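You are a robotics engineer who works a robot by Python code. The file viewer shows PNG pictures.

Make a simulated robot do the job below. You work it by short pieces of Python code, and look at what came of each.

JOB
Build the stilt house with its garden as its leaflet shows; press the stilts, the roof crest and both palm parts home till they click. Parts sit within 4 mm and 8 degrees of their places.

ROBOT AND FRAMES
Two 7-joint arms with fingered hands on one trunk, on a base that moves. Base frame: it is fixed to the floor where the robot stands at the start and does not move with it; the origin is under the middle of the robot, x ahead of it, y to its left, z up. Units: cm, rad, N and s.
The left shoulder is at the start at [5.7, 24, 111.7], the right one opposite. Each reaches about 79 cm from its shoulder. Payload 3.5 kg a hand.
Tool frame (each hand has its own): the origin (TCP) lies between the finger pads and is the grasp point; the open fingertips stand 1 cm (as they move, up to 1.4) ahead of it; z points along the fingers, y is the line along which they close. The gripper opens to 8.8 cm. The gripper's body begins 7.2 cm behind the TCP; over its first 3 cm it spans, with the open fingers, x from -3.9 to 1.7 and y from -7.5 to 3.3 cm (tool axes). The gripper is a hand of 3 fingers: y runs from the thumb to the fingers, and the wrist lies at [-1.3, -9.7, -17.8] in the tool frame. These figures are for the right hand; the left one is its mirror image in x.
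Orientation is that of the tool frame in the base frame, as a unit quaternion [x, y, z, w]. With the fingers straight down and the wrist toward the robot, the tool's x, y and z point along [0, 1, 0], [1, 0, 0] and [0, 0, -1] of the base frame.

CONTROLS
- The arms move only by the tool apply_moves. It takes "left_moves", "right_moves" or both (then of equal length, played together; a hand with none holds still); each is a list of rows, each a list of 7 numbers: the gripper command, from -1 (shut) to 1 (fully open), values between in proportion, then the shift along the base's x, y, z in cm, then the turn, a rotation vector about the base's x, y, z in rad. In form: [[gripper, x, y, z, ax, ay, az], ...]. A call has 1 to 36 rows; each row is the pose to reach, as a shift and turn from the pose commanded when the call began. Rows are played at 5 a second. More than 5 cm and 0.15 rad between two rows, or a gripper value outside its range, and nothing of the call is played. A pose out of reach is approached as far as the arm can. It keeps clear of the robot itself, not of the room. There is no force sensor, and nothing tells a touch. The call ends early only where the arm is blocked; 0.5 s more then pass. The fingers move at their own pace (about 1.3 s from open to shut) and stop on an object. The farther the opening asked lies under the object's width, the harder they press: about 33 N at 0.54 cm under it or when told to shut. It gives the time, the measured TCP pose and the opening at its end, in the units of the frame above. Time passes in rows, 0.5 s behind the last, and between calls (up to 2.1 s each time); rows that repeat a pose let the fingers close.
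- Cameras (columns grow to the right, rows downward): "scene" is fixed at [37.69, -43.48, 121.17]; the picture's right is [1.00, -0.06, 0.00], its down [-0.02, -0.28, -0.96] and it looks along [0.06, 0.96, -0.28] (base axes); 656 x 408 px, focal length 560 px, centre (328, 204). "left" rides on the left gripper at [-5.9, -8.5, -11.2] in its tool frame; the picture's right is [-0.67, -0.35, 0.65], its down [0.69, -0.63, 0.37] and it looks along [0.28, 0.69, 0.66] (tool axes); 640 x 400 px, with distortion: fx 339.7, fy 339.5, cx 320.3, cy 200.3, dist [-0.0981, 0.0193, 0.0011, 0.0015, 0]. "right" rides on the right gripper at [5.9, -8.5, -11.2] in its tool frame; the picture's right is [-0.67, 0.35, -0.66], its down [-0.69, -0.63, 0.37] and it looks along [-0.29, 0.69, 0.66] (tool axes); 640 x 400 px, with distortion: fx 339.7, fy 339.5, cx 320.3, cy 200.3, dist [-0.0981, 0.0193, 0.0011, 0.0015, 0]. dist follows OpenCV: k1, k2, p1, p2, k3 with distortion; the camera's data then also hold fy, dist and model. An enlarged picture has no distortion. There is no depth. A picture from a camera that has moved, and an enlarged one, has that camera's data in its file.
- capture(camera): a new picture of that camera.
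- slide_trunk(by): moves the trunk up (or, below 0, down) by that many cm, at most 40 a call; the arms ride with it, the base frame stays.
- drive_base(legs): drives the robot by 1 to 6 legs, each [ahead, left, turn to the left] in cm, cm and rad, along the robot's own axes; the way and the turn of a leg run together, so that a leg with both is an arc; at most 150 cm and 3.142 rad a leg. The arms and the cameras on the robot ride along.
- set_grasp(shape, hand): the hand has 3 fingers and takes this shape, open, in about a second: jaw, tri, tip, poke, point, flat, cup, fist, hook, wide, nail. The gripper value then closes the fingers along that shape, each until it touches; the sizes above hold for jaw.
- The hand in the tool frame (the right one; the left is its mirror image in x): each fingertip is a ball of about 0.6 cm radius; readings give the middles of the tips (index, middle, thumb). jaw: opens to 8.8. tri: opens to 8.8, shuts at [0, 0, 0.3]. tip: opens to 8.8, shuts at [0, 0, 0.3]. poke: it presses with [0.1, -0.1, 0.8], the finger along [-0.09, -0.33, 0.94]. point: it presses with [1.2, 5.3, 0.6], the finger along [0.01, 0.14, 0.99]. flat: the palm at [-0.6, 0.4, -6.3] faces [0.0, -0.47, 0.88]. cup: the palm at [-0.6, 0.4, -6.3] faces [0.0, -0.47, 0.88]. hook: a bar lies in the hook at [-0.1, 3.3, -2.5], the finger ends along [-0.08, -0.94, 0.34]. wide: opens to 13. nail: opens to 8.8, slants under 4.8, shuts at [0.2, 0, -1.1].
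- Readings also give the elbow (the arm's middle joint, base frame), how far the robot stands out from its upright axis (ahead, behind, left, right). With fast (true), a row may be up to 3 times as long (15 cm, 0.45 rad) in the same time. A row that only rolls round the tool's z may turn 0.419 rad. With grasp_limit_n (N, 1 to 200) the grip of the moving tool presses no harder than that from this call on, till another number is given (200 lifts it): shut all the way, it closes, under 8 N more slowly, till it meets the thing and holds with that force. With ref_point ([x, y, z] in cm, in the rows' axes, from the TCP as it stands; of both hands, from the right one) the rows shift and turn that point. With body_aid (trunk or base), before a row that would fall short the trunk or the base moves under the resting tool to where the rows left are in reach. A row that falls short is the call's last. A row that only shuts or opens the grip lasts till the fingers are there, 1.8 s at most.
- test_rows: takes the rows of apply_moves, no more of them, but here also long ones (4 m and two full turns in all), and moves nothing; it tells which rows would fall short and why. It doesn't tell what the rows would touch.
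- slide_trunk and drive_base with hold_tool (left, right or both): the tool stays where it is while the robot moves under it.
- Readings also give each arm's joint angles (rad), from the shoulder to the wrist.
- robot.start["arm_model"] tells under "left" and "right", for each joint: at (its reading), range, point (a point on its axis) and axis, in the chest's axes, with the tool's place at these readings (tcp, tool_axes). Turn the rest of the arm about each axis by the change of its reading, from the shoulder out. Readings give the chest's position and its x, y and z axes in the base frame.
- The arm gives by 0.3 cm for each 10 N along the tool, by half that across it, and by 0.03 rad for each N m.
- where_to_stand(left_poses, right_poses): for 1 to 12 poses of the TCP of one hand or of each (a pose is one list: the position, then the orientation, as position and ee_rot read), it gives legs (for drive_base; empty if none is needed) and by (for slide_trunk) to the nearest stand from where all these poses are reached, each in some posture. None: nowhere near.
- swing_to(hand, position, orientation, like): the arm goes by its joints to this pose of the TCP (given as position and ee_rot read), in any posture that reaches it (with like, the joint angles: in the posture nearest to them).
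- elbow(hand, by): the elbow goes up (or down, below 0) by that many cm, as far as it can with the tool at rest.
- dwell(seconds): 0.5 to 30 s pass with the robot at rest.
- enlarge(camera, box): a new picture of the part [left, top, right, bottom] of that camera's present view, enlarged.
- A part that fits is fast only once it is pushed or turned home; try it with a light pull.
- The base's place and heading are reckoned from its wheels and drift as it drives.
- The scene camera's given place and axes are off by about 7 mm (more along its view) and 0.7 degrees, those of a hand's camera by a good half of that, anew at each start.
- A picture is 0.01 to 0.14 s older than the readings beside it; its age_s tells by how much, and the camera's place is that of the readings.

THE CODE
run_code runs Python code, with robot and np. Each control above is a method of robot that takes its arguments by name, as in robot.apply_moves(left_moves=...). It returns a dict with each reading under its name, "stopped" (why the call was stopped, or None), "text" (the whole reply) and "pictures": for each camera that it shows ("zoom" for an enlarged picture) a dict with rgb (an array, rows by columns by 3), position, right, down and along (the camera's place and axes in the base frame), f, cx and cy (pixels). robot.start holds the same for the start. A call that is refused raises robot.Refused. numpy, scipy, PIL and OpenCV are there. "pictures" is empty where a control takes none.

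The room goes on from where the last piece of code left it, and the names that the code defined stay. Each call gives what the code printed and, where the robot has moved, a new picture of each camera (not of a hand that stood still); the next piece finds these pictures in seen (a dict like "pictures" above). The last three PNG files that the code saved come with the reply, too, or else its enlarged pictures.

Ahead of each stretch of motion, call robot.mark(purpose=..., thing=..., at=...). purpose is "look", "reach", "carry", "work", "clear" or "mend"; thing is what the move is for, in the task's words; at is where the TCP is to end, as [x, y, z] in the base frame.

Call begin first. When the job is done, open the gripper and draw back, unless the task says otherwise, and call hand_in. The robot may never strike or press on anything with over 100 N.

Request:
begin()

```text
The code runs in /workdir/runs/start0.
t: 0.0
left_position: [37.61, 41.8, 112.85]
left_ee_rot: [0.707, 0.707, 0.0, 0.0]
left_width: 8.76
left_shape: jaw
left_fingertips: [[-0.48, 4.85, 0.15], [0.89, 5.0, 0.29], [-0.01, -4.96, 0.14]]
left_joint angles: [-0.215, 1.602, 1.052, 2.086, 2.253, -1.901, 1.115]
left_elbow: [6.47, 53.92, 114.89]
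right_position: [40.55, 0.56, 113.51]
right_ee_rot: [0.707, 0.707, -0.001, -0.001]
right_width: 8.75
right_shape: jaw
right_fingertips: [[0.45, 4.83, 0.22], [-0.83, 4.98, 0.3], [0.06, -5.05, 0.13]]
right_joint angles: [2.37, 0.84, -1.424, 2.037, -2.096, 1.805, -1.988]
right_elbow: [30.26, -29.66, 134.02]
trunk travel left (down, up): [-20.0, 25.5]
robot x, y, heading: [-0.32, 0.27, -0.007]
stands out: [46.9, 23.0, 60.8, 35.0]
chest position: [2.38, 0.19, 112.25]
chest axes: [[0.9849, -0.0003, -0.1732], [0.0, 1.0, -0.0015], [0.1732, 0.0015, 0.9849]]
at 0 s; pictures: scene, right, left
```

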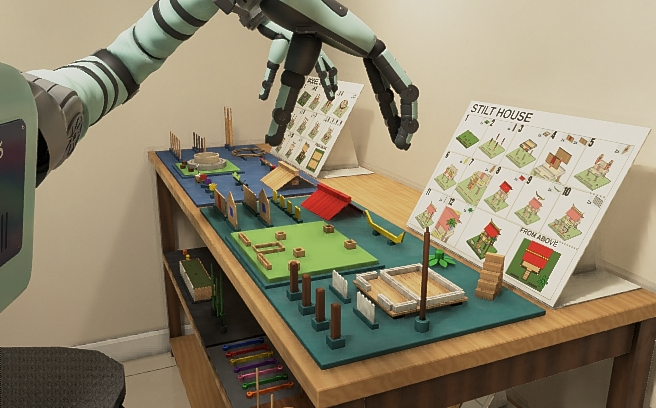

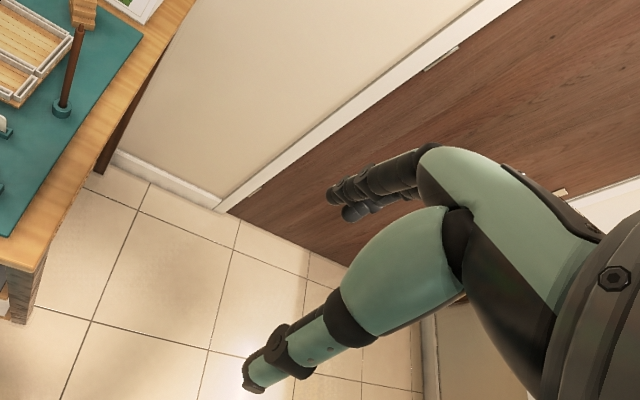

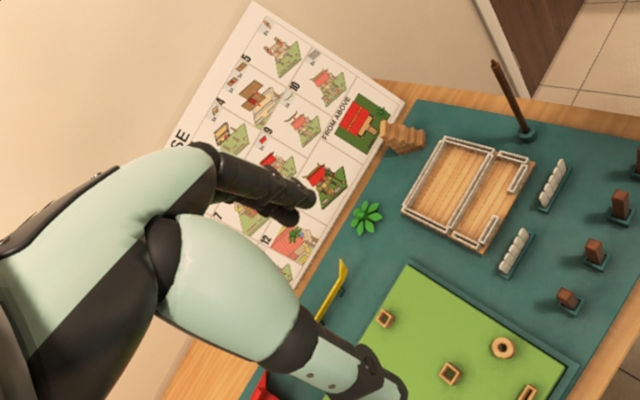

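```python
from PIL import Image
import os
print(os.getcwd())
print(robot.start.keys())
for k,v in robot.start['pictures'].items():
    print(k,{a:(b if a!='rgb' else b.shape) for a,b in v.items()})
r=robot.enlarge(camera='scene',box=[400,85,656,315])
print(r['text'])
z=r['pictures']['zoom']; print({a:(b if a!='rgb' else b.shape) for a,b in z.items()})
```

```text
/workdir/runs/start0
dict_keys(['stopped', 'text', 't', 'left_position', 'left_ee_rot', 'left_width', 'left_shape', 'left_fingertips', 'left_joint angles', 'left_elbow', 'right_position', 'right_ee_rot', 'right_width', 'right_shape', 'right_fingertips', 'right_joint angles', 'right_elbow', 'trunk travel left (down, up)', 'robot x, y, heading', 'stands out', 'chest position', 'chest axes', 'pictures', 'arm_model'])
scene {'position': array([ 37.69, -43.48, 121.17]), 'right': array([ 0.9981, -0.0623,  0.    ]), 'down': array([-0.0173, -0.2769, -0.9607]), 'along': array([ 0.0599,  0.9589, -0.2775]), 'f': 560.5, 'cx': 328.0, 'cy': 204.0, 'age_s': 0.076, 'rgb': (408, 656, 3)}
right {'position': array([ 31.95,   6.35, 124.68]), 'right': array([ 0.3504, -0.6673,  0.6572]), 'down': array([-0.629 , -0.6875, -0.3628]), 'along': array([ 0.6939, -0.2864, -0.6607]), 'f': 339.7, 'cx': 320.3, 'cy': 200.3, 'fy': 339.5, 'dist': array([-0.0981,  0.0193,  0.0011,  0.0015,  0.    ]), 'model': 'radial', 'age_s': 0.038, 'rgb': (400, 640, 3)}
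left {'position': array([ 28.94,  35.91, 124.05]), 'right': array([-0.349 , -0.6697, -0.6555]), 'down': array([-0.6293,  0.6858, -0.3656]), 'along': array([ 0.6943,  0.2848, -0.6608]), 'f': 339.7, 'cx': 320.3, 'cy': 200.3, 'fy': 339.5, 'dist': array([-0.0981,  0.0193,  0.0011,  0.0015,  0.    ]), 'model': 'radial', 'age_s': 0.025, 'rgb': (400, 640, 3)}
1.77 times; it has an f, cx and cy of its own
{'position': array([ 37.69, -43.48, 121.17]), 'right': array([ 0.9981, -0.0623,  0.    ]), 'down': array([-0.0173, -0.2769, -0.9607]), 'along': array([ 0.0599,  0.9589, -0.2775]), 'f': 994.3, 'cx': 74.2, 'cy': 211.1, 'age_s': 0.076, 'rgb': (408, 656, 3)}
at 0 s; pictures: 002_zoom.png
```

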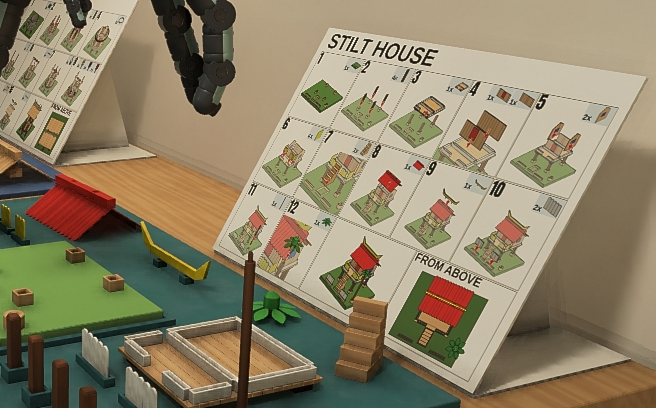

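```python
import cv2
def mosaic(cam, box, S=6.0):
    # returns image scaled S covering the box (scene camera)
    l,t,r_,b=box
    W=int((r_-l)*S); H=int((b-t)*S)
    out=np.zeros((H,W,3),np.uint8)
    base=robot.start['pictures']['scene']
    tw,th=656/S,408/S
    y=t
    while y<b:
        x=l
        while x<r_:
            x0=min(x,656-tw); y0=min(y,408-th)
            z=robot.enlarge(camera=cam,box=[x0,y0,x0+tw,y0+th])['pictures']['zoom']
            k=z['f']/base['f']
            # zoom px -> original px: u=(uz-cxz)/k+cx ; mosaic px=(u-l)*S
            M=np.array([[S/k,0,(base['cx']-z['cx']/k-l)*S],[0,S/k,(base['cy']-z['cy']/k-t)*S]])
            w=cv2.warpAffine(z['rgb'],M,(W,H),flags=cv2.INTER_LINEAR)
            m=cv2.warpAffine(np.full(z['rgb'].shape[:2],255,np.uint8),M,(W,H))
            out[m==255]=w[m==255]
            x+=tw-2
        y+=th-2
    return out
LM=mosaic('scene',[400,90,656,315])
Image.fromarray(LM).save('leaf_m.png')
print(LM.shape)
```

```text
(1350, 1536, 3)
at 0 s; pictures: leaf_m.png
```

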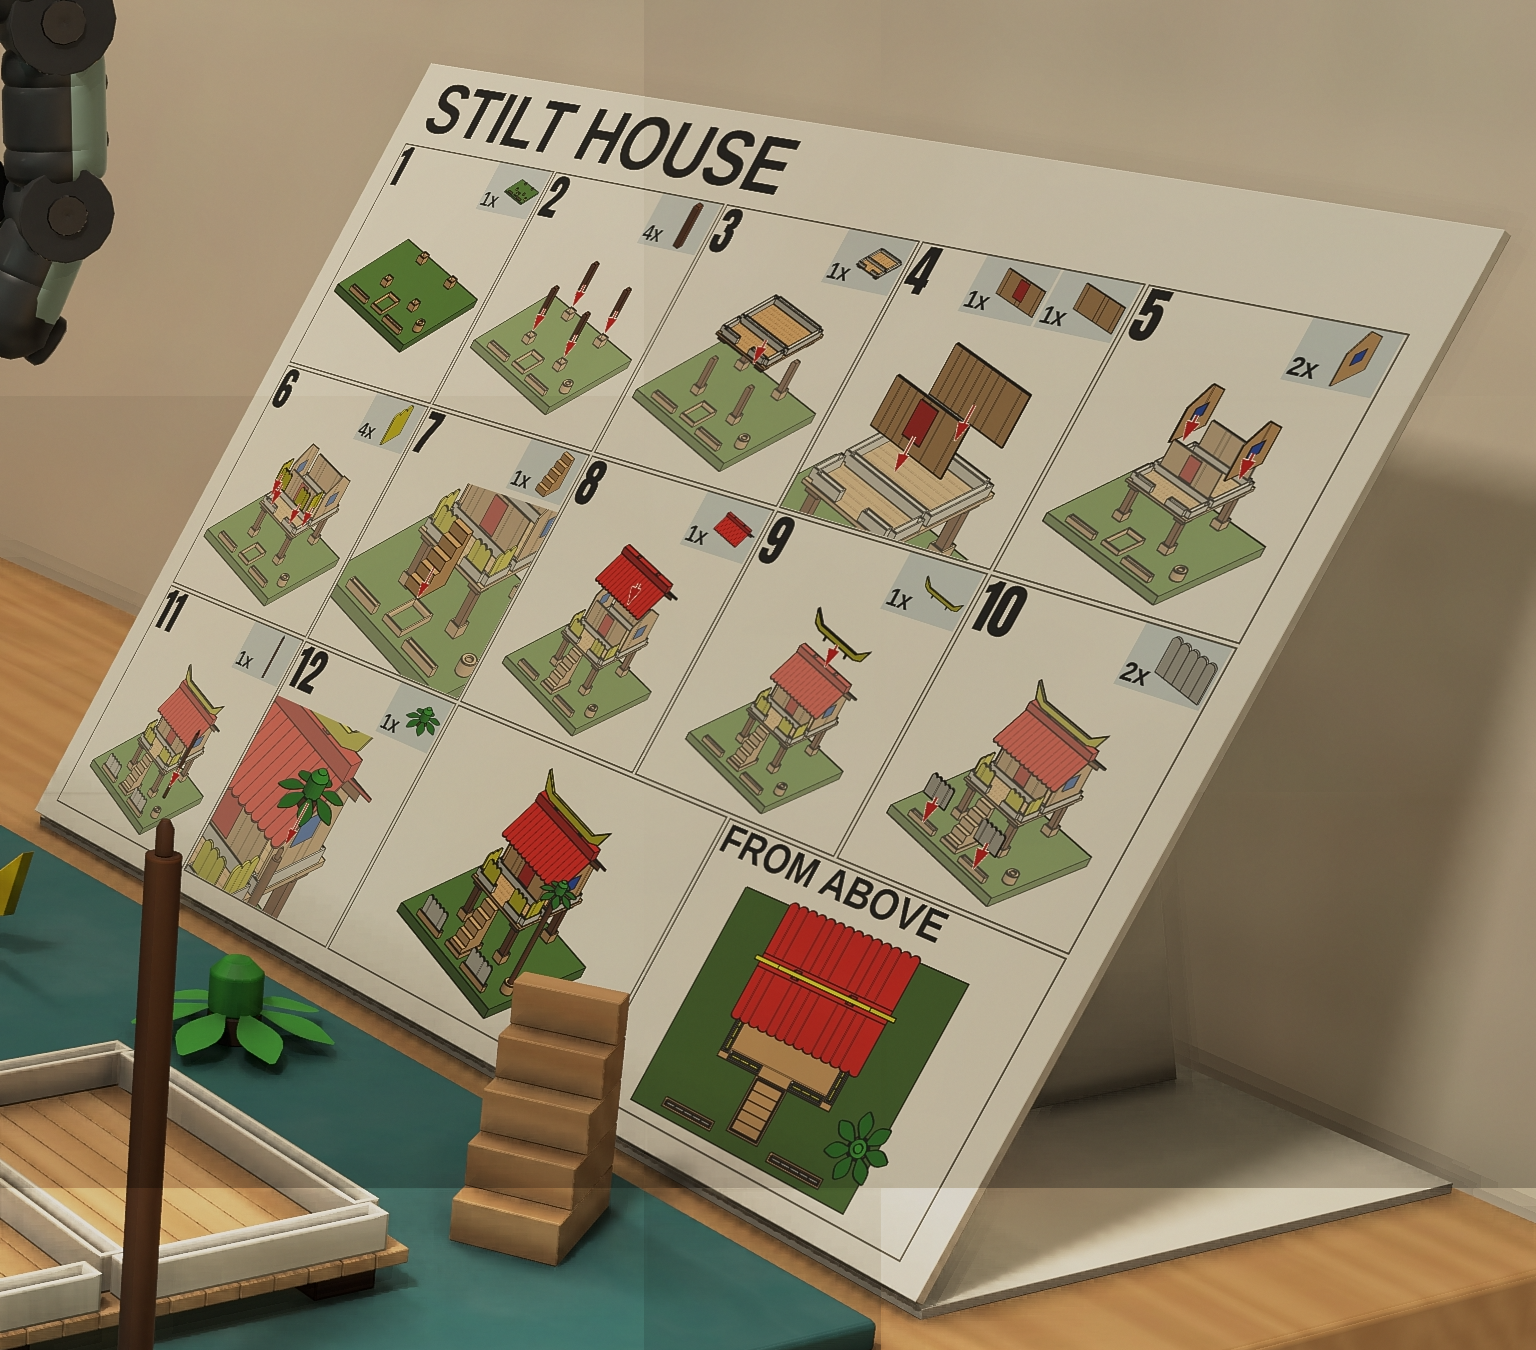

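```python
src=np.float32([[432,63],[1506,230],[917,1303],[36,810]])
dst=np.float32([[0,0],[2400,0],[2400,1750],[0,1750]])
H=cv2.getPerspectiveTransform(src,dst)
LR=cv2.warpPerspective(LM,H,(2400,1750),flags=cv2.INTER_CUBIC)
Image.fromarray(LR[150:1250,0:1500]).save('leaf_a.png')
Image.fromarray(LR[150:1750,1000:2400]).save('leaf_b.png')
PM=mosaic('scene',[195,160,555,380])
Image.fromarray(PM).save('parts_m.png')
```

```text
at 0 s; pictures: leaf_a.png, leaf_b.png
```

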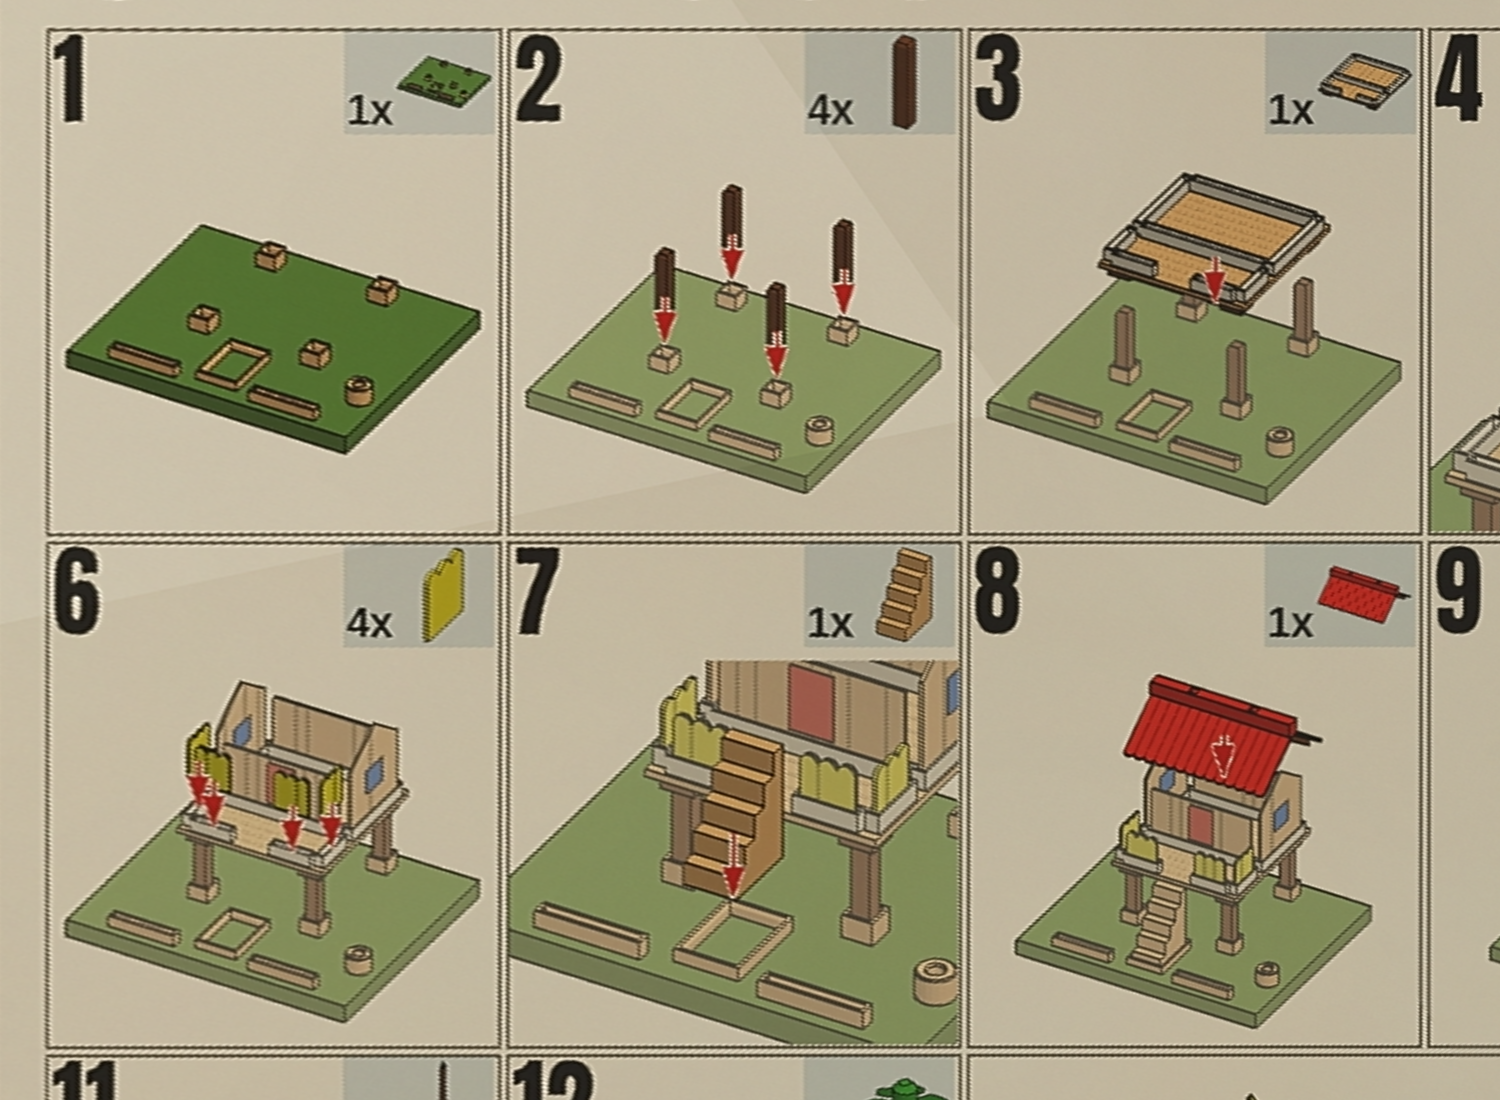

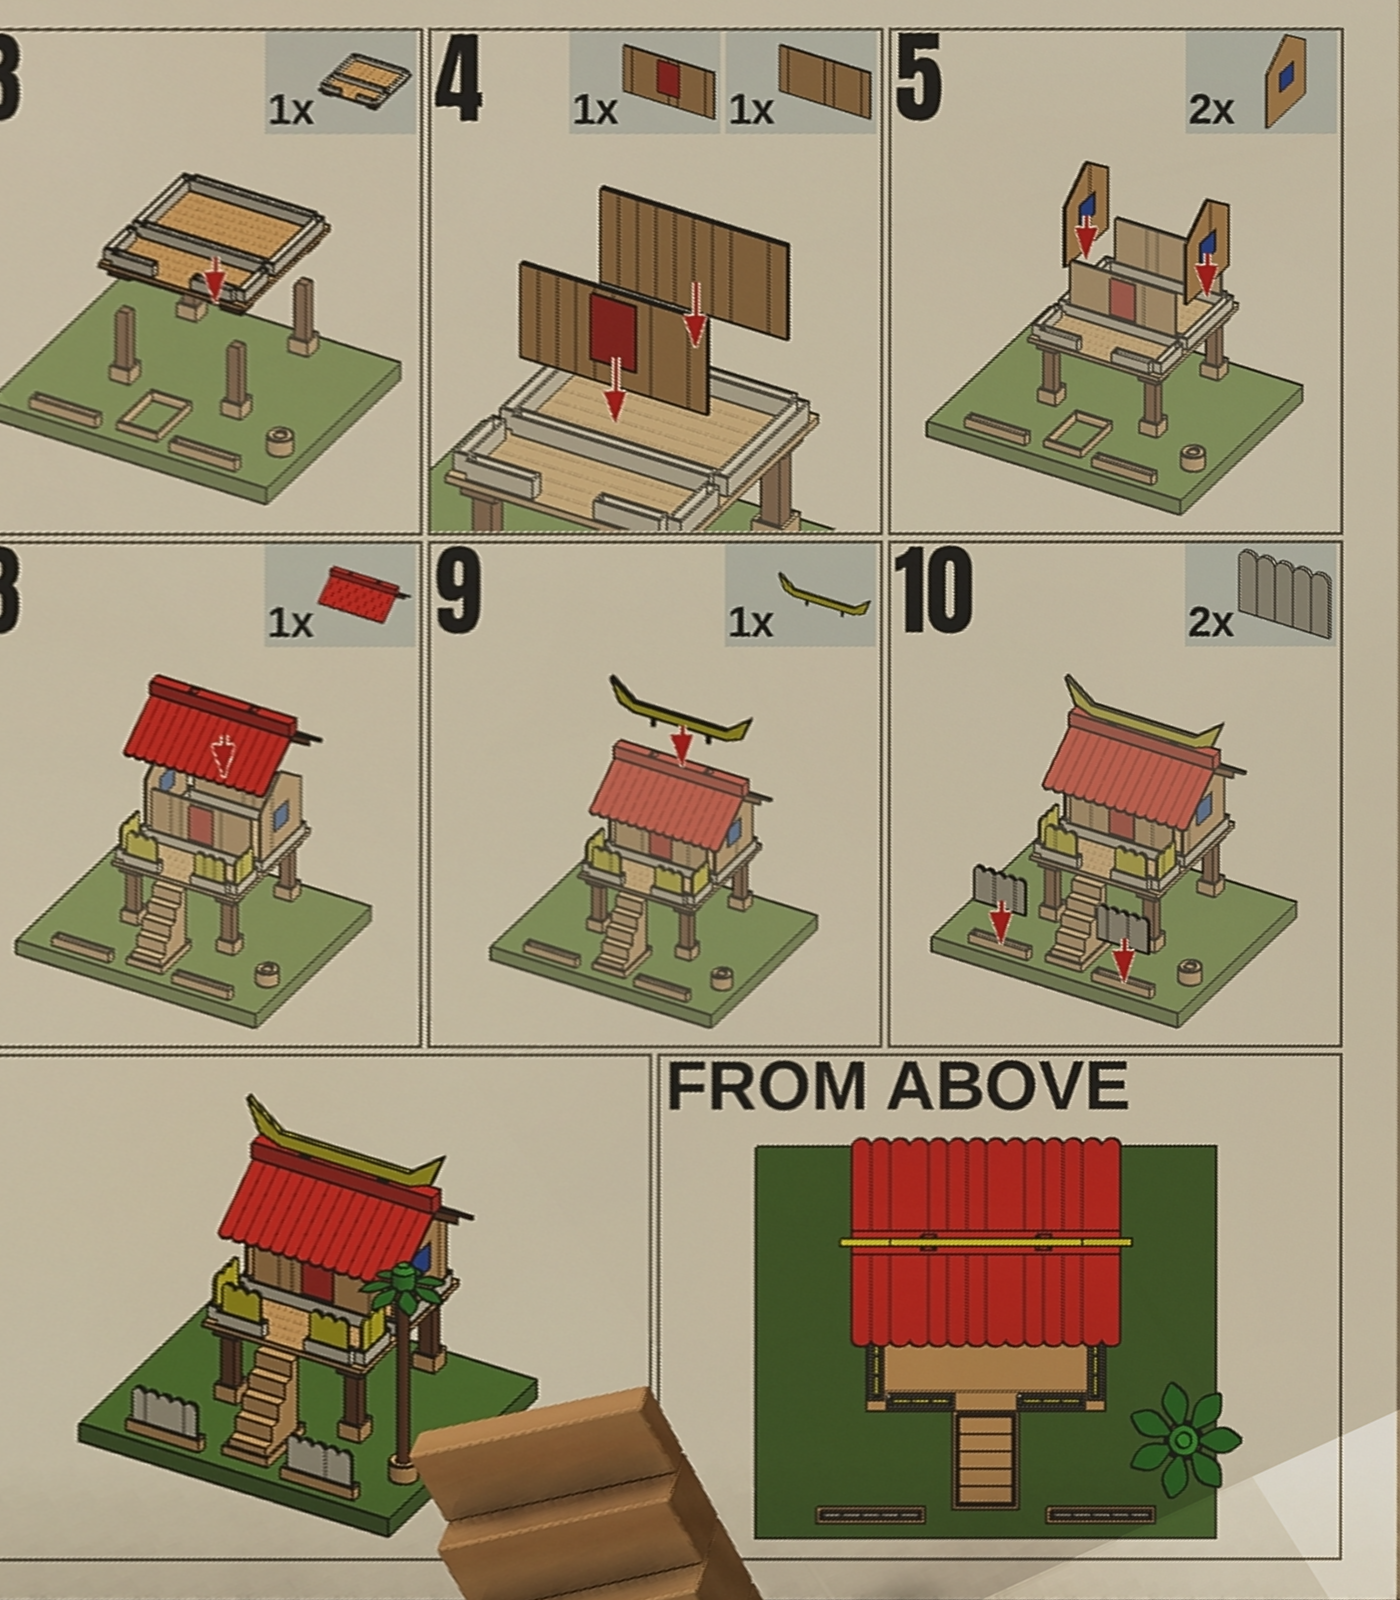

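View /workdir/runs/start0/parts_m.png

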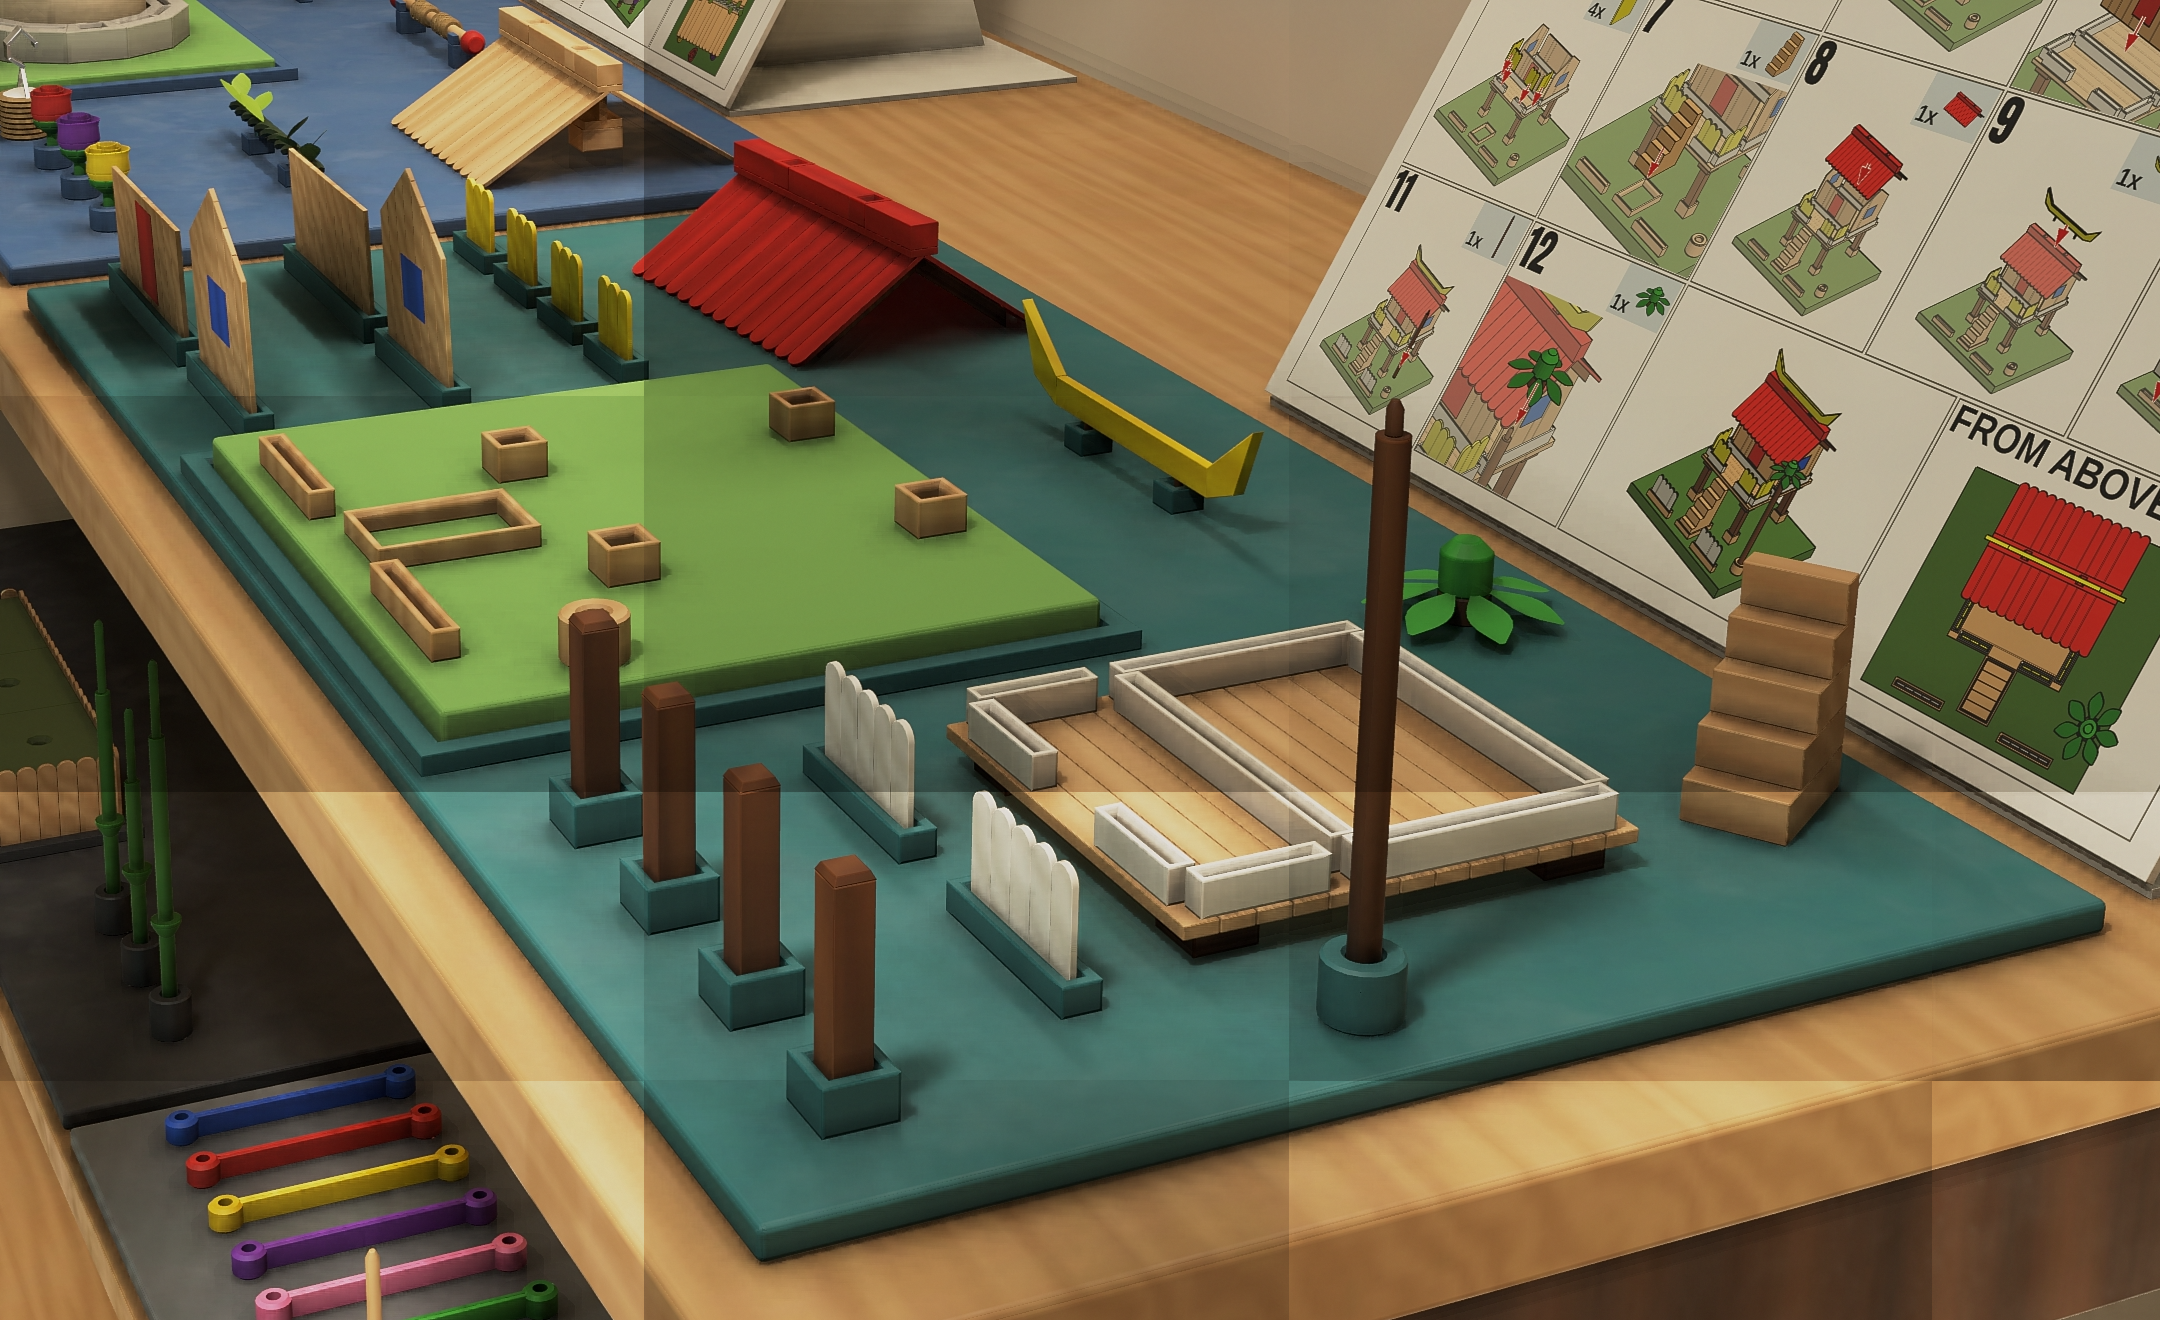

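```python
import time
t0=time.time()
z=robot.enlarge(camera='left',box=[440,100,640,225])['pictures']['zoom']
print(time.time()-t0,{a:(b if a!='rgb' else b.shape) for a,b in z.items()})
z=robot.enlarge(camera='left',box=[340,50,640,400])['pictures']['zoom']
print({a:(b if a!='rgb' else b.shape) for a,b in z.items()})
import json
print(json.dumps(robot.start['arm_model'],default=lambda o:o.tolist()))
print([m for m in dir(robot) if not m.startswith('_')])
```

```text
1.3276252746582031 {'position': array([ 28.94,  35.91, 124.05]), 'right': array([-0.349 , -0.6697, -0.6555]), 'down': array([-0.6293,  0.6858, -0.3656]), 'along': array([ 0.6943,  0.2848, -0.6608]), 'f': 953.9, 'cx': -339.9, 'cy': 316.1, 'age_s': 0.025, 'rgb': (397, 640, 3)}
{'position': array([ 28.94,  35.91, 124.05]), 'right': array([-0.349 , -0.6697, -0.6555]), 'down': array([-0.6293,  0.6858, -0.3656]), 'along': array([ 0.6943,  0.2848, -0.6608]), 'f': 347.6, 'cx': 266.6, 'cy': 170.2, 'age_s': 0.025, 'rgb': (397, 640, 3)}
{"left": {"at": [-0.21415, 1.60204, 1.05296, 2.08584, 2.2527, -1.90031, 1.11457], "range": [[-1.15192, 2.96706], [-0.40143, 2.56563], [-2.56563, 2.56563], [0.03491, 2.51327], [-2.86234, 2.86234], [-2.86234, 2.86234], [-3.00197, 3.00197]], "point": [[3.71, 17.13, 0.11], [3.28, 23.86, 0.16], [2.77, 32.87, 0.51], [3.48, 53.92, 3.49], [9.78, 52.02, 10.46], [21.49, 42.61, 22.81], [25.52, 42.62, 19.06]], "axis": [[0.001, -0.9549, -0.297], [0.9776, 0.0634, -0.2006], [0.0568, -0.9976, -0.0385], [0.7492, 0.068, -0.6589], [-0.6023, 0.4839, -0.6349], [-0.8954, -0.3816, -0.2293], [-0.7322, -0.002, 0.6811]], "slides": [false, false, false, false, false, false, false], "tcp": [34.14, 41.38, 6.99], "tool_axes": [[-0.0007, 1.0, 0.0021], [0.9846, 0.0004, 0.1748], [0.1748, 0.0022, -0.9846]]}, "right": {"at":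 [2.37103, 0.83985, -1.42489, 2.03715, -2.09527, 1.8045, -1.98723], "range": [[-1.15192, 2.96706], [-0.40143, 2.56563], [-2.56563, 2.56563], [0.03491, 2.51327], [-2.86234, 2.86234], [-2.86234, 2.86234], [-3.00197, 3.00197]], "point": [[3.72, -17.47, 0.06], [5.1, -23.2, 3.32], [10.48, -26.01, 10.01], [23.76, -29.81, 26.2], [25.21, -20.35, 26.92], [24.33, -1.17, 23.86], [28.35, -1.16, 20.11]], "axis": [[-0.0005, -0.9558, 0.2941], [0.7191, -0.2047, -0.6641], [0.5958, -0.3102, 0.7408], [-0.7635, 0.0675, 0.6423], [-0.0453, 0.9865, -0.1575], [-0.1744, 0.3522, -0.9195], [0.7315, 0.0023, -0.6818]], "slides": [false, false, false, false, false, false, false], "tcp": [36.96, 0.14, 8.04], "tool_axes": [[-0.001, 1.0, 0.0023], [0.9848, 0.0006, 0.1739], [0.1739, 0.0024, -0.9848]]}}
['Refused', 'start']
at 0 s; pictures: 031_zoom.png, 032_zoom.png
```

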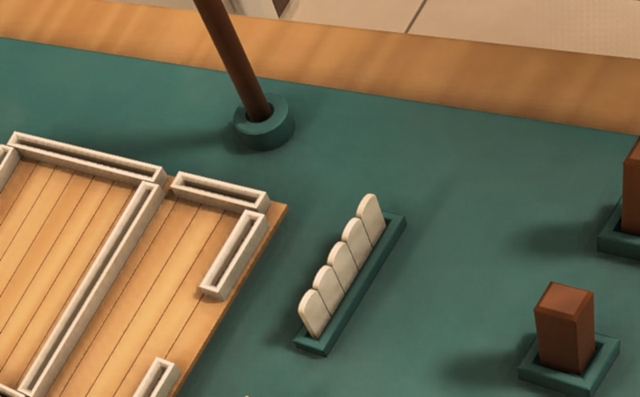

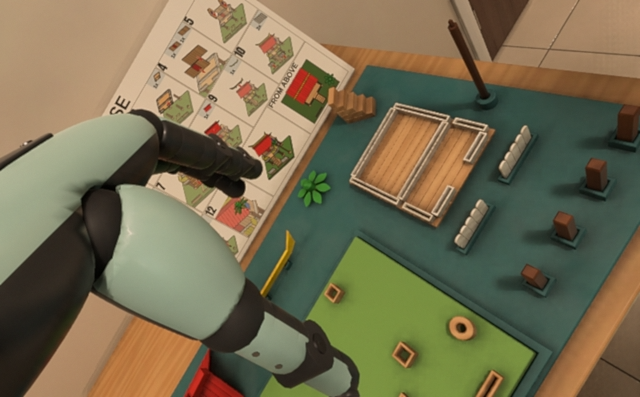

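```python
src=r'''
import numpy as np, cv2, pickle
from PIL import Image, ImageDraw
from scipy.spatial.transform import Rotation as Rot
from scipy.optimize import least_squares
DIST=np.array([-0.0981,0.0193,0.0011,0.0015,0]); KH=np.array([[339.7,0,320.3],[0,339.5,200.3],[0,0,1]])
class View:
    pass
def _norm_box(cam,box):
    l,t,r,b=box
    if cam=='scene':
        return (l-328)/560.5,(t-204)/560.5,(r-328)/560.5,(b-204)/560.5
    p=cv2.undistortPoints(np.float64([[l,t],[r,t],[l,b],[r,b],[l,(t+b)/2],[r,(t+b)/2],[(l+r)/2,t],[(l+r)/2,b]]).reshape(-1,1,2),KH,DIST).reshape(-1,2)
    return p[:,0].min(),p[:,1].min(),p[:,0].max(),p[:,1].max()
def shoot(robot,cam,box,S=5.0,st=None):
    W0,H0,f0=(656,408,560.5) if cam=='scene' else (640,400,339.7)
    l,t,r,b=box
    l=max(l,0);t=max(t,0);r=min(r,W0);b=min(b,H0)
    x0,y0,x1,y1=_norm_box(cam,[l,t,r,b]); F=f0*S
    W=int((x1-x0)*F);H=int((y1-y0)*F)
    acc=np.zeros((H,W,3),np.float32); ws=np.zeros((H,W),np.float32)
    tw,th=W0/S,H0/S
    nx=max(1,int(np.ceil((r-l-tw)/(tw*0.9)-1e-6))+1); ny=max(1,int(np.ceil((b-t-th)/(th*0.9)-1e-6))+1)
    xs=np.linspace(l,r-tw,nx) if nx>1 else [np.clip((l+r-tw)/2,0,W0-tw)]
    ys=np.linspace(t,b-th,ny) if ny>1 else [np.clip((t+b-th)/2,0,H0-th)]
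    for y in ys:
        for x in xs:
            z=robot.enlarge(camera=cam,box=[float(x),float(y),float(min(x+tw,W0)),float(min(y+th,H0))])['pictures']['zoom']
            k=F/z['f']
            M=np.array([[k,0,(0.5-z['cx'])*k-x0*F-0.5],[0,k,(0.5-z['cy'])*k-y0*F-0.5]])
            h,w=z['rgb'].shape[:2]
            wy=np.minimum(np.arange(h)+1,h-np.arange(h)).clip(0,30); wx=np.minimum(np.arange(w)+1,w-np.arange(w)).clip(0,30)
            wt=np.outer(wy,wx).astype(np.float32)
            im=cv2.warpAffine(z['rgb'],M,(W,H),flags=cv2.INTER_CUBIC,borderMode=cv2.BORDER_REPLICATE).astype(np.float32)
            m=cv2.warpAffine(wt,M,(W,H))
            acc+=im*m[...,None]; ws+=m
    v=View(); v.cam=cam; v.img=(acc/np.maximum(ws,1e-6)[...,None]).clip(0,255).astype(np.uint8)
    v.f=F; v.cx=-x0*F-0.5; v.cy=-y0*F-0.5
    R=np.array([z['right'],z['down'],z['along']]).T
    u,_,vt=np.linalg.svd(R); v.R0=u@vt; v.p0=np.array(z['position'],float)
    v.st=st
    return v
CAL={c:np.zeros(6) for c in ('scene','left','right')}
def pose(v,cal=None):
    c=(cal or CAL)[v.cam]
    R=v.R0@Rot.from_rotvec(c[:3]).as_matrix(); p=v.p0+v.R0@c[3:]
    d=getattr(v,'d',None)
    if d is not None:
        p=p+R@d[3:]; R=R@Rot.from_rotvec(d[:3]).as_matrix()
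    return R,p
def proj(v,P,cal=None):
    R,p=pose(v,cal); q=(np.asarray(P,float)-p)@R
    return np.stack([q[...,0]/q[...,2]*v.f+v.cx,q[...,1]/q[...,2]*v.f+v.cy],-1)
def ray(v,uv,cal=None):
    R,p=pose(v,cal); d=R@np.array([(uv[0]-v.cx)/v.f,(uv[1]-v.cy)/v.f,1.0]); return p,d/np.linalg.norm(d)
def onz(v,uv,z):
    p,d=ray(v,uv); return p+d*(z-p[2])/d[2]
def onplane(v,uv,P0,n):
    p,d=ray(v,uv); return p+d*np.dot(np.asarray(P0)-p,n)/np.dot(d,n)
def tri(obs):
    A=np.zeros((3,3));b=np.zeros(3);rs=[]
    for v,uv in obs:
        p,d=ray(v,uv); M=np.eye(3)-np.outer(d,d); A+=M;b+=M@p;rs.append((p,M))
    X=np.linalg.solve(A,b)
    return X,[float(np.linalg.norm(M@(X-p))) for p,M in rs]
def crop(v,box,name,k=1.0,grid=50,pts=None,lines=None,gain=1.0):
    l,t,r,b=[int(round(a)) for a in box]
    im=Image.fromarray(v.img).crop((l,t,r,b)).resize((int((r-l)*k),int((b-t)*k)),Image.BICUBIC)
    if gain!=1.0: im=Image.fromarray((255*(np.asarray(im)/255.)**(1/gain)).astype(np.uint8))
    d=ImageDraw.Draw(im)
    T=lambda u:((u[0]-l+0.5)*k-0.5,(u[1]-t+0.5)*k-0.5)
    if grid:
        for x in range((l//grid+1)*grid,r,grid):
            X=T((x,0))[0]; d.line([X,0,X,8],fill=(255,255,0)); d.text((X+2,8),str(x),fill=(255,255,0))
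        for y in range((t//grid+1)*grid,b,grid):
            Y=T((0,y))[1]; d.line([0,Y,8,Y],fill=(255,255,0)); d.text((10,Y-5),str(y),fill=(255,255,0))
    if lines is not None:
        for a,c in lines: d.line([T(a),T(c)],fill=(255,0,255))
    if pts is not None:
        for u in pts:
            x,y=T(u); d.line([x-4,y,x+4,y],fill=(0,255,255)); d.line([x,y-4,x,y+4],fill=(0,255,255))
    if name: im.save(name)
    return im
'''
open('lib.py','w').write(src); exec(src)
V={}
V['s0']=shoot(robot,'scene',[195,160,555,380],6,robot.start)
V['l0']=shoot(robot,'left',[230,40,640,400],4,robot.start)
V['r0']=shoot(robot,'right',[0,0,160,250],4,robot.start)
for k in V: Image.fromarray(V[k].img).save(k+'.png'); print(k,V[k].img.shape)
```

```text
s0 (1320, 2160, 3)
l0 (1596, 1794, 3)
r0 (1120, 786, 3)
at 0 s; pictures: l0.png, r0.png
```

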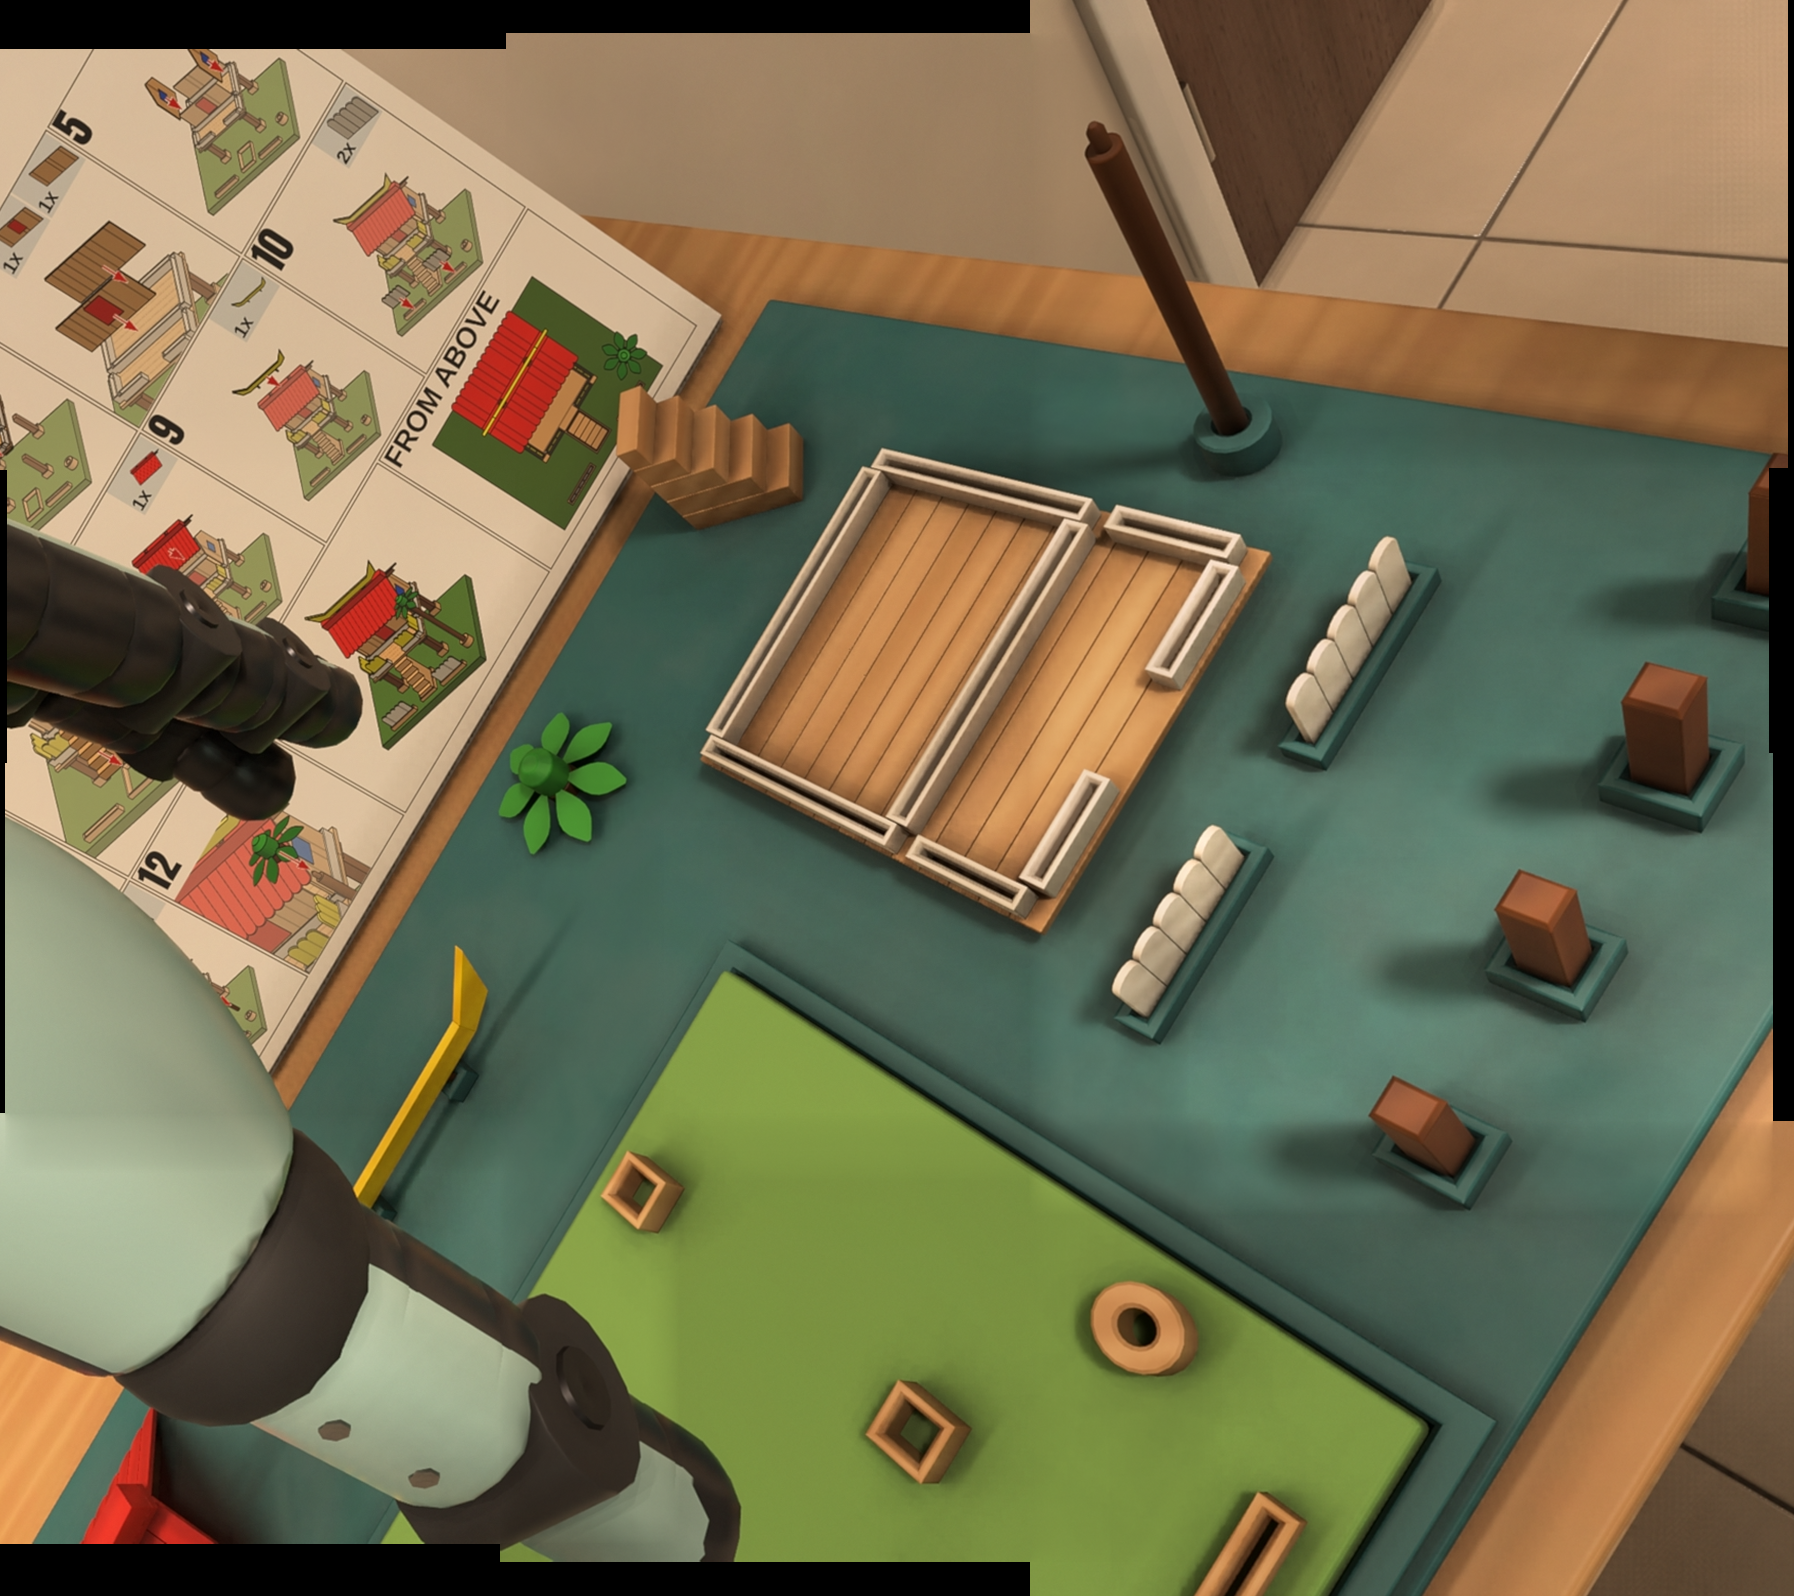

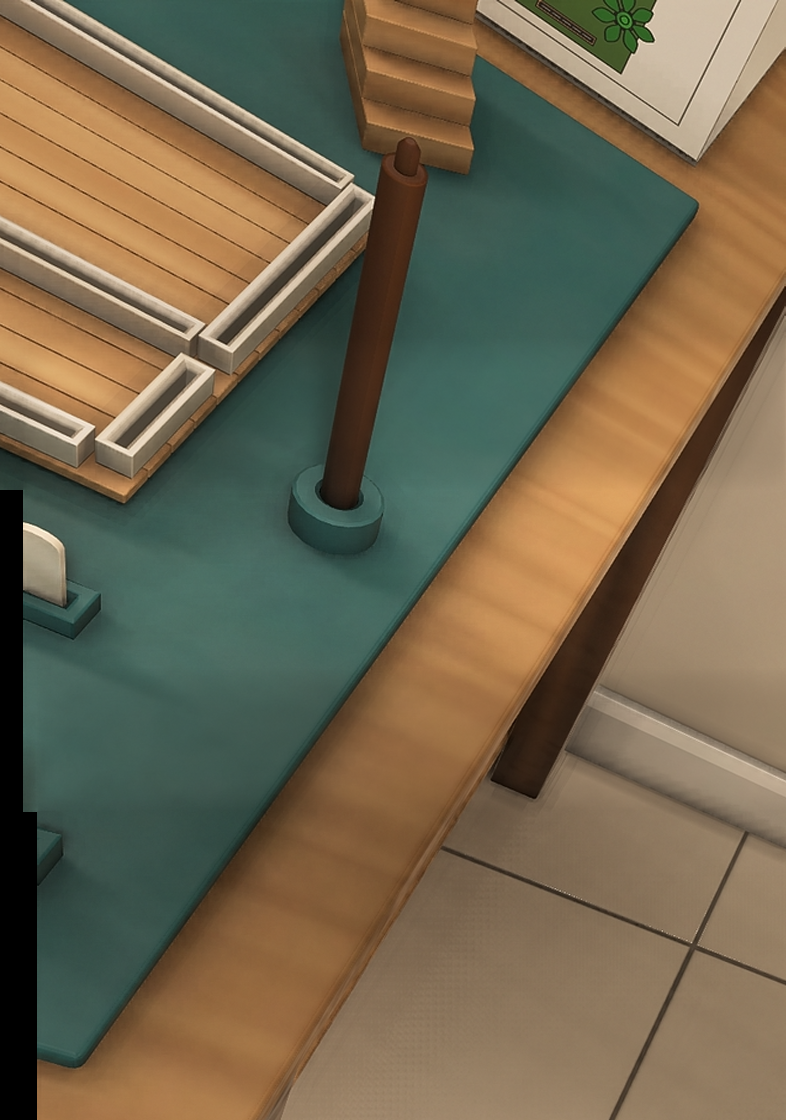

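```python
np.set_printoptions(precision=2,suppress=True,linewidth=150)
s0,l0,r0=V['s0'],V['l0'],V['r0']
O={'matNR':[(s0,(762,1235)),(r0,(78,1060))],
'matFR':[(s0,(2103,903)),(l0,(770,300)),(r0,(697,203))],
'trunktip':[(s0,(1396,400)),(l0,(1095,124)),(r0,(408,140))],
'baseFR':[(s0,(1098,600)),(l0,(725,972))],
'baseNR':[(s0,(443,715)),(l0,(1427,1427))],
'deckNR':[(s0,(1187,926)),(l0,(1270,551)),(r0,(126,495))],
'deckNL':[(s0,(948,726)),(l0,(1042,932))],
'sockFR':[(s0,(931,487)),(l0,(635,1190))],
'sockNR':[(s0,(624,534)),(l0,(911,1430))],
'palmsock':[(s0,(594,609)),(l0,(1138,1328))],
'st1':[(s0,(594,615)),(l0,(1404,1106))],
'st2':[(s0,(668,688)),(l0,(1534,897))],
'st3':[(s0,(751,770)),(l0,(1667,685))],
'crown':[(s0,(1466,537)),(l0,(535,768))],
'crestR':[(s0,(1260,433)),(l0,(457,947))],
'leafBR':[(s0,(2148,880)),(l0,(721,316))],
}
for k,o in O.items():
    X,e=tri(o); print(k,X,np.array(e))
```

```text
matNR [40.35 15.56 83.83] [0.32 0.32]
matFR [73.86 28.98 82.53] [0.87 0.73 0.57]
trunktip [54.29 24.09 97.54] [0.92 0.73 0.4 ]
baseFR [51.34 46.91 84.25] [0.86 0.86]
baseNR [32.53 39.72 84.64] [0.89 0.89]
deckNR [50.52 26.46 83.99] [0.95 0.94 0.61]
deckNL [46.02 38.61 84.18] [0.88 0.88]
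sockFR [46.98 52.89 85.69] [0.91 0.91]
sockNR [37.52 49.21 85.96] [0.89 0.89]
palmsock [36.61 43.03 86.14] [0.89 0.89]
st1 [36.66 35.36 89.07] [0.85 0.85]
st2 [38.4  30.66 89.03] [0.86 0.86]
st3 [40.14 25.91 89.  ] [0.87 0.87]
crown [62.5  48.28 85.24] [0.93 0.93]
crestR [57.5  53.98 86.76] [0.79 0.79]
leafBR [75.76 30.99 82.33] [0.78 0.78]
at 0 s; pictures: none, as the robot has not moved
```

```python
v=shoot(robot,'scene',[0,0,440,408],2.5)
Image.fromarray(v.img).save('a.png')
th=0.36
U=np.array([np.cos(th),np.sin(th),0]);Vv=np.array([-np.sin(th),np.cos(th),0]);Z=np.array([0,0,1.])
for k,o in O.items():
    X,e=tri(o); print(k,round(X@U,1),round(X@Vv,1),round(X[2],1))
for n,uv,z in [('doorwall top L',(115,168),89),('doorwall top R',(178,233),89),('gable1',(212,190),91.5),('gable2',(408,170),91.5),('rail1',(478,180),87),('rail4',(615,278),87),('ridgeL',(750,143),89),('ridgeR',(920,218),89),('stairs',(1802,562),90),('tableedge',(560,1280),82.3),('tableedge',(0,430),82.3)]:
    X=onz(s0,uv,z); print(n,round(X@U,1),round(X@Vv,1))
def Rdown(yaw):
    return Rot.from_rotvec([0,0,yaw]).as_matrix()@np.array([[0,1,0],[1,0,0],[0,0,-1.]])
def P7(u,v,z,yaw): return list(u*U+v*Vv+z*Z)+list(Rot.from_matrix(Rdown(th+yaw)).as_quat())
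rp=[P7(47,6,88,0),P7(75.5,23,85,0),P7(73,12,87,0.8),P7(63,42,89,0),P7(49,37,88,1.57),P7(73,37,85,0),P7(60,37,104,0),P7(46,31,88,0)]
lp=[P7(47,66,88,0),P7(73,62,88,0),P7(60,32,98,-1.57),P7(60,43,98,-1.57),P7(55,32,94,-1.57),P7(60,37,103,0)]
print(robot.where_to_stand(left_poses=lp,right_poses=rp)['text'])
```

```text
matNR 43.2 0.4 83.8
matFR 79.3 1.1 82.5
trunktip 59.3 3.4 97.5
baseFR 64.6 25.8 84.2
baseNR 44.4 25.7 84.6
deckNR 56.6 7.0 84.0
deckNL 56.7 19.9 84.2
sockFR 62.6 32.9 85.7
sockNR 52.4 32.8 86.0
palmsock 49.4 27.4 86.1
st1 46.8 20.2 89.1
st2 46.7 15.2 89.0
st3 46.7 10.1 89.0
crown 75.5 23.2 85.2
crestR 72.8 30.3 86.8
leafBR 81.8 2.3 82.3
doorwall top L 47.2 70.3
doorwall top R 47.1 60.2
gable1 47.4 56.3
gable2 54.4 56.2
rail1 61.7 70.2
rail4 61.7 54.9
ridgeL 70.9 64.0
ridgeR 72.1 51.2
stairs 76.3 8.9
tableedge 40.2 2.8
tableedge 40.5 61.0
legs: [[0.0, 45.0, 0.0], [0.0, 0.0, 0.262]]
by: 10.0
at 0 s; pictures: scene, a.png
```

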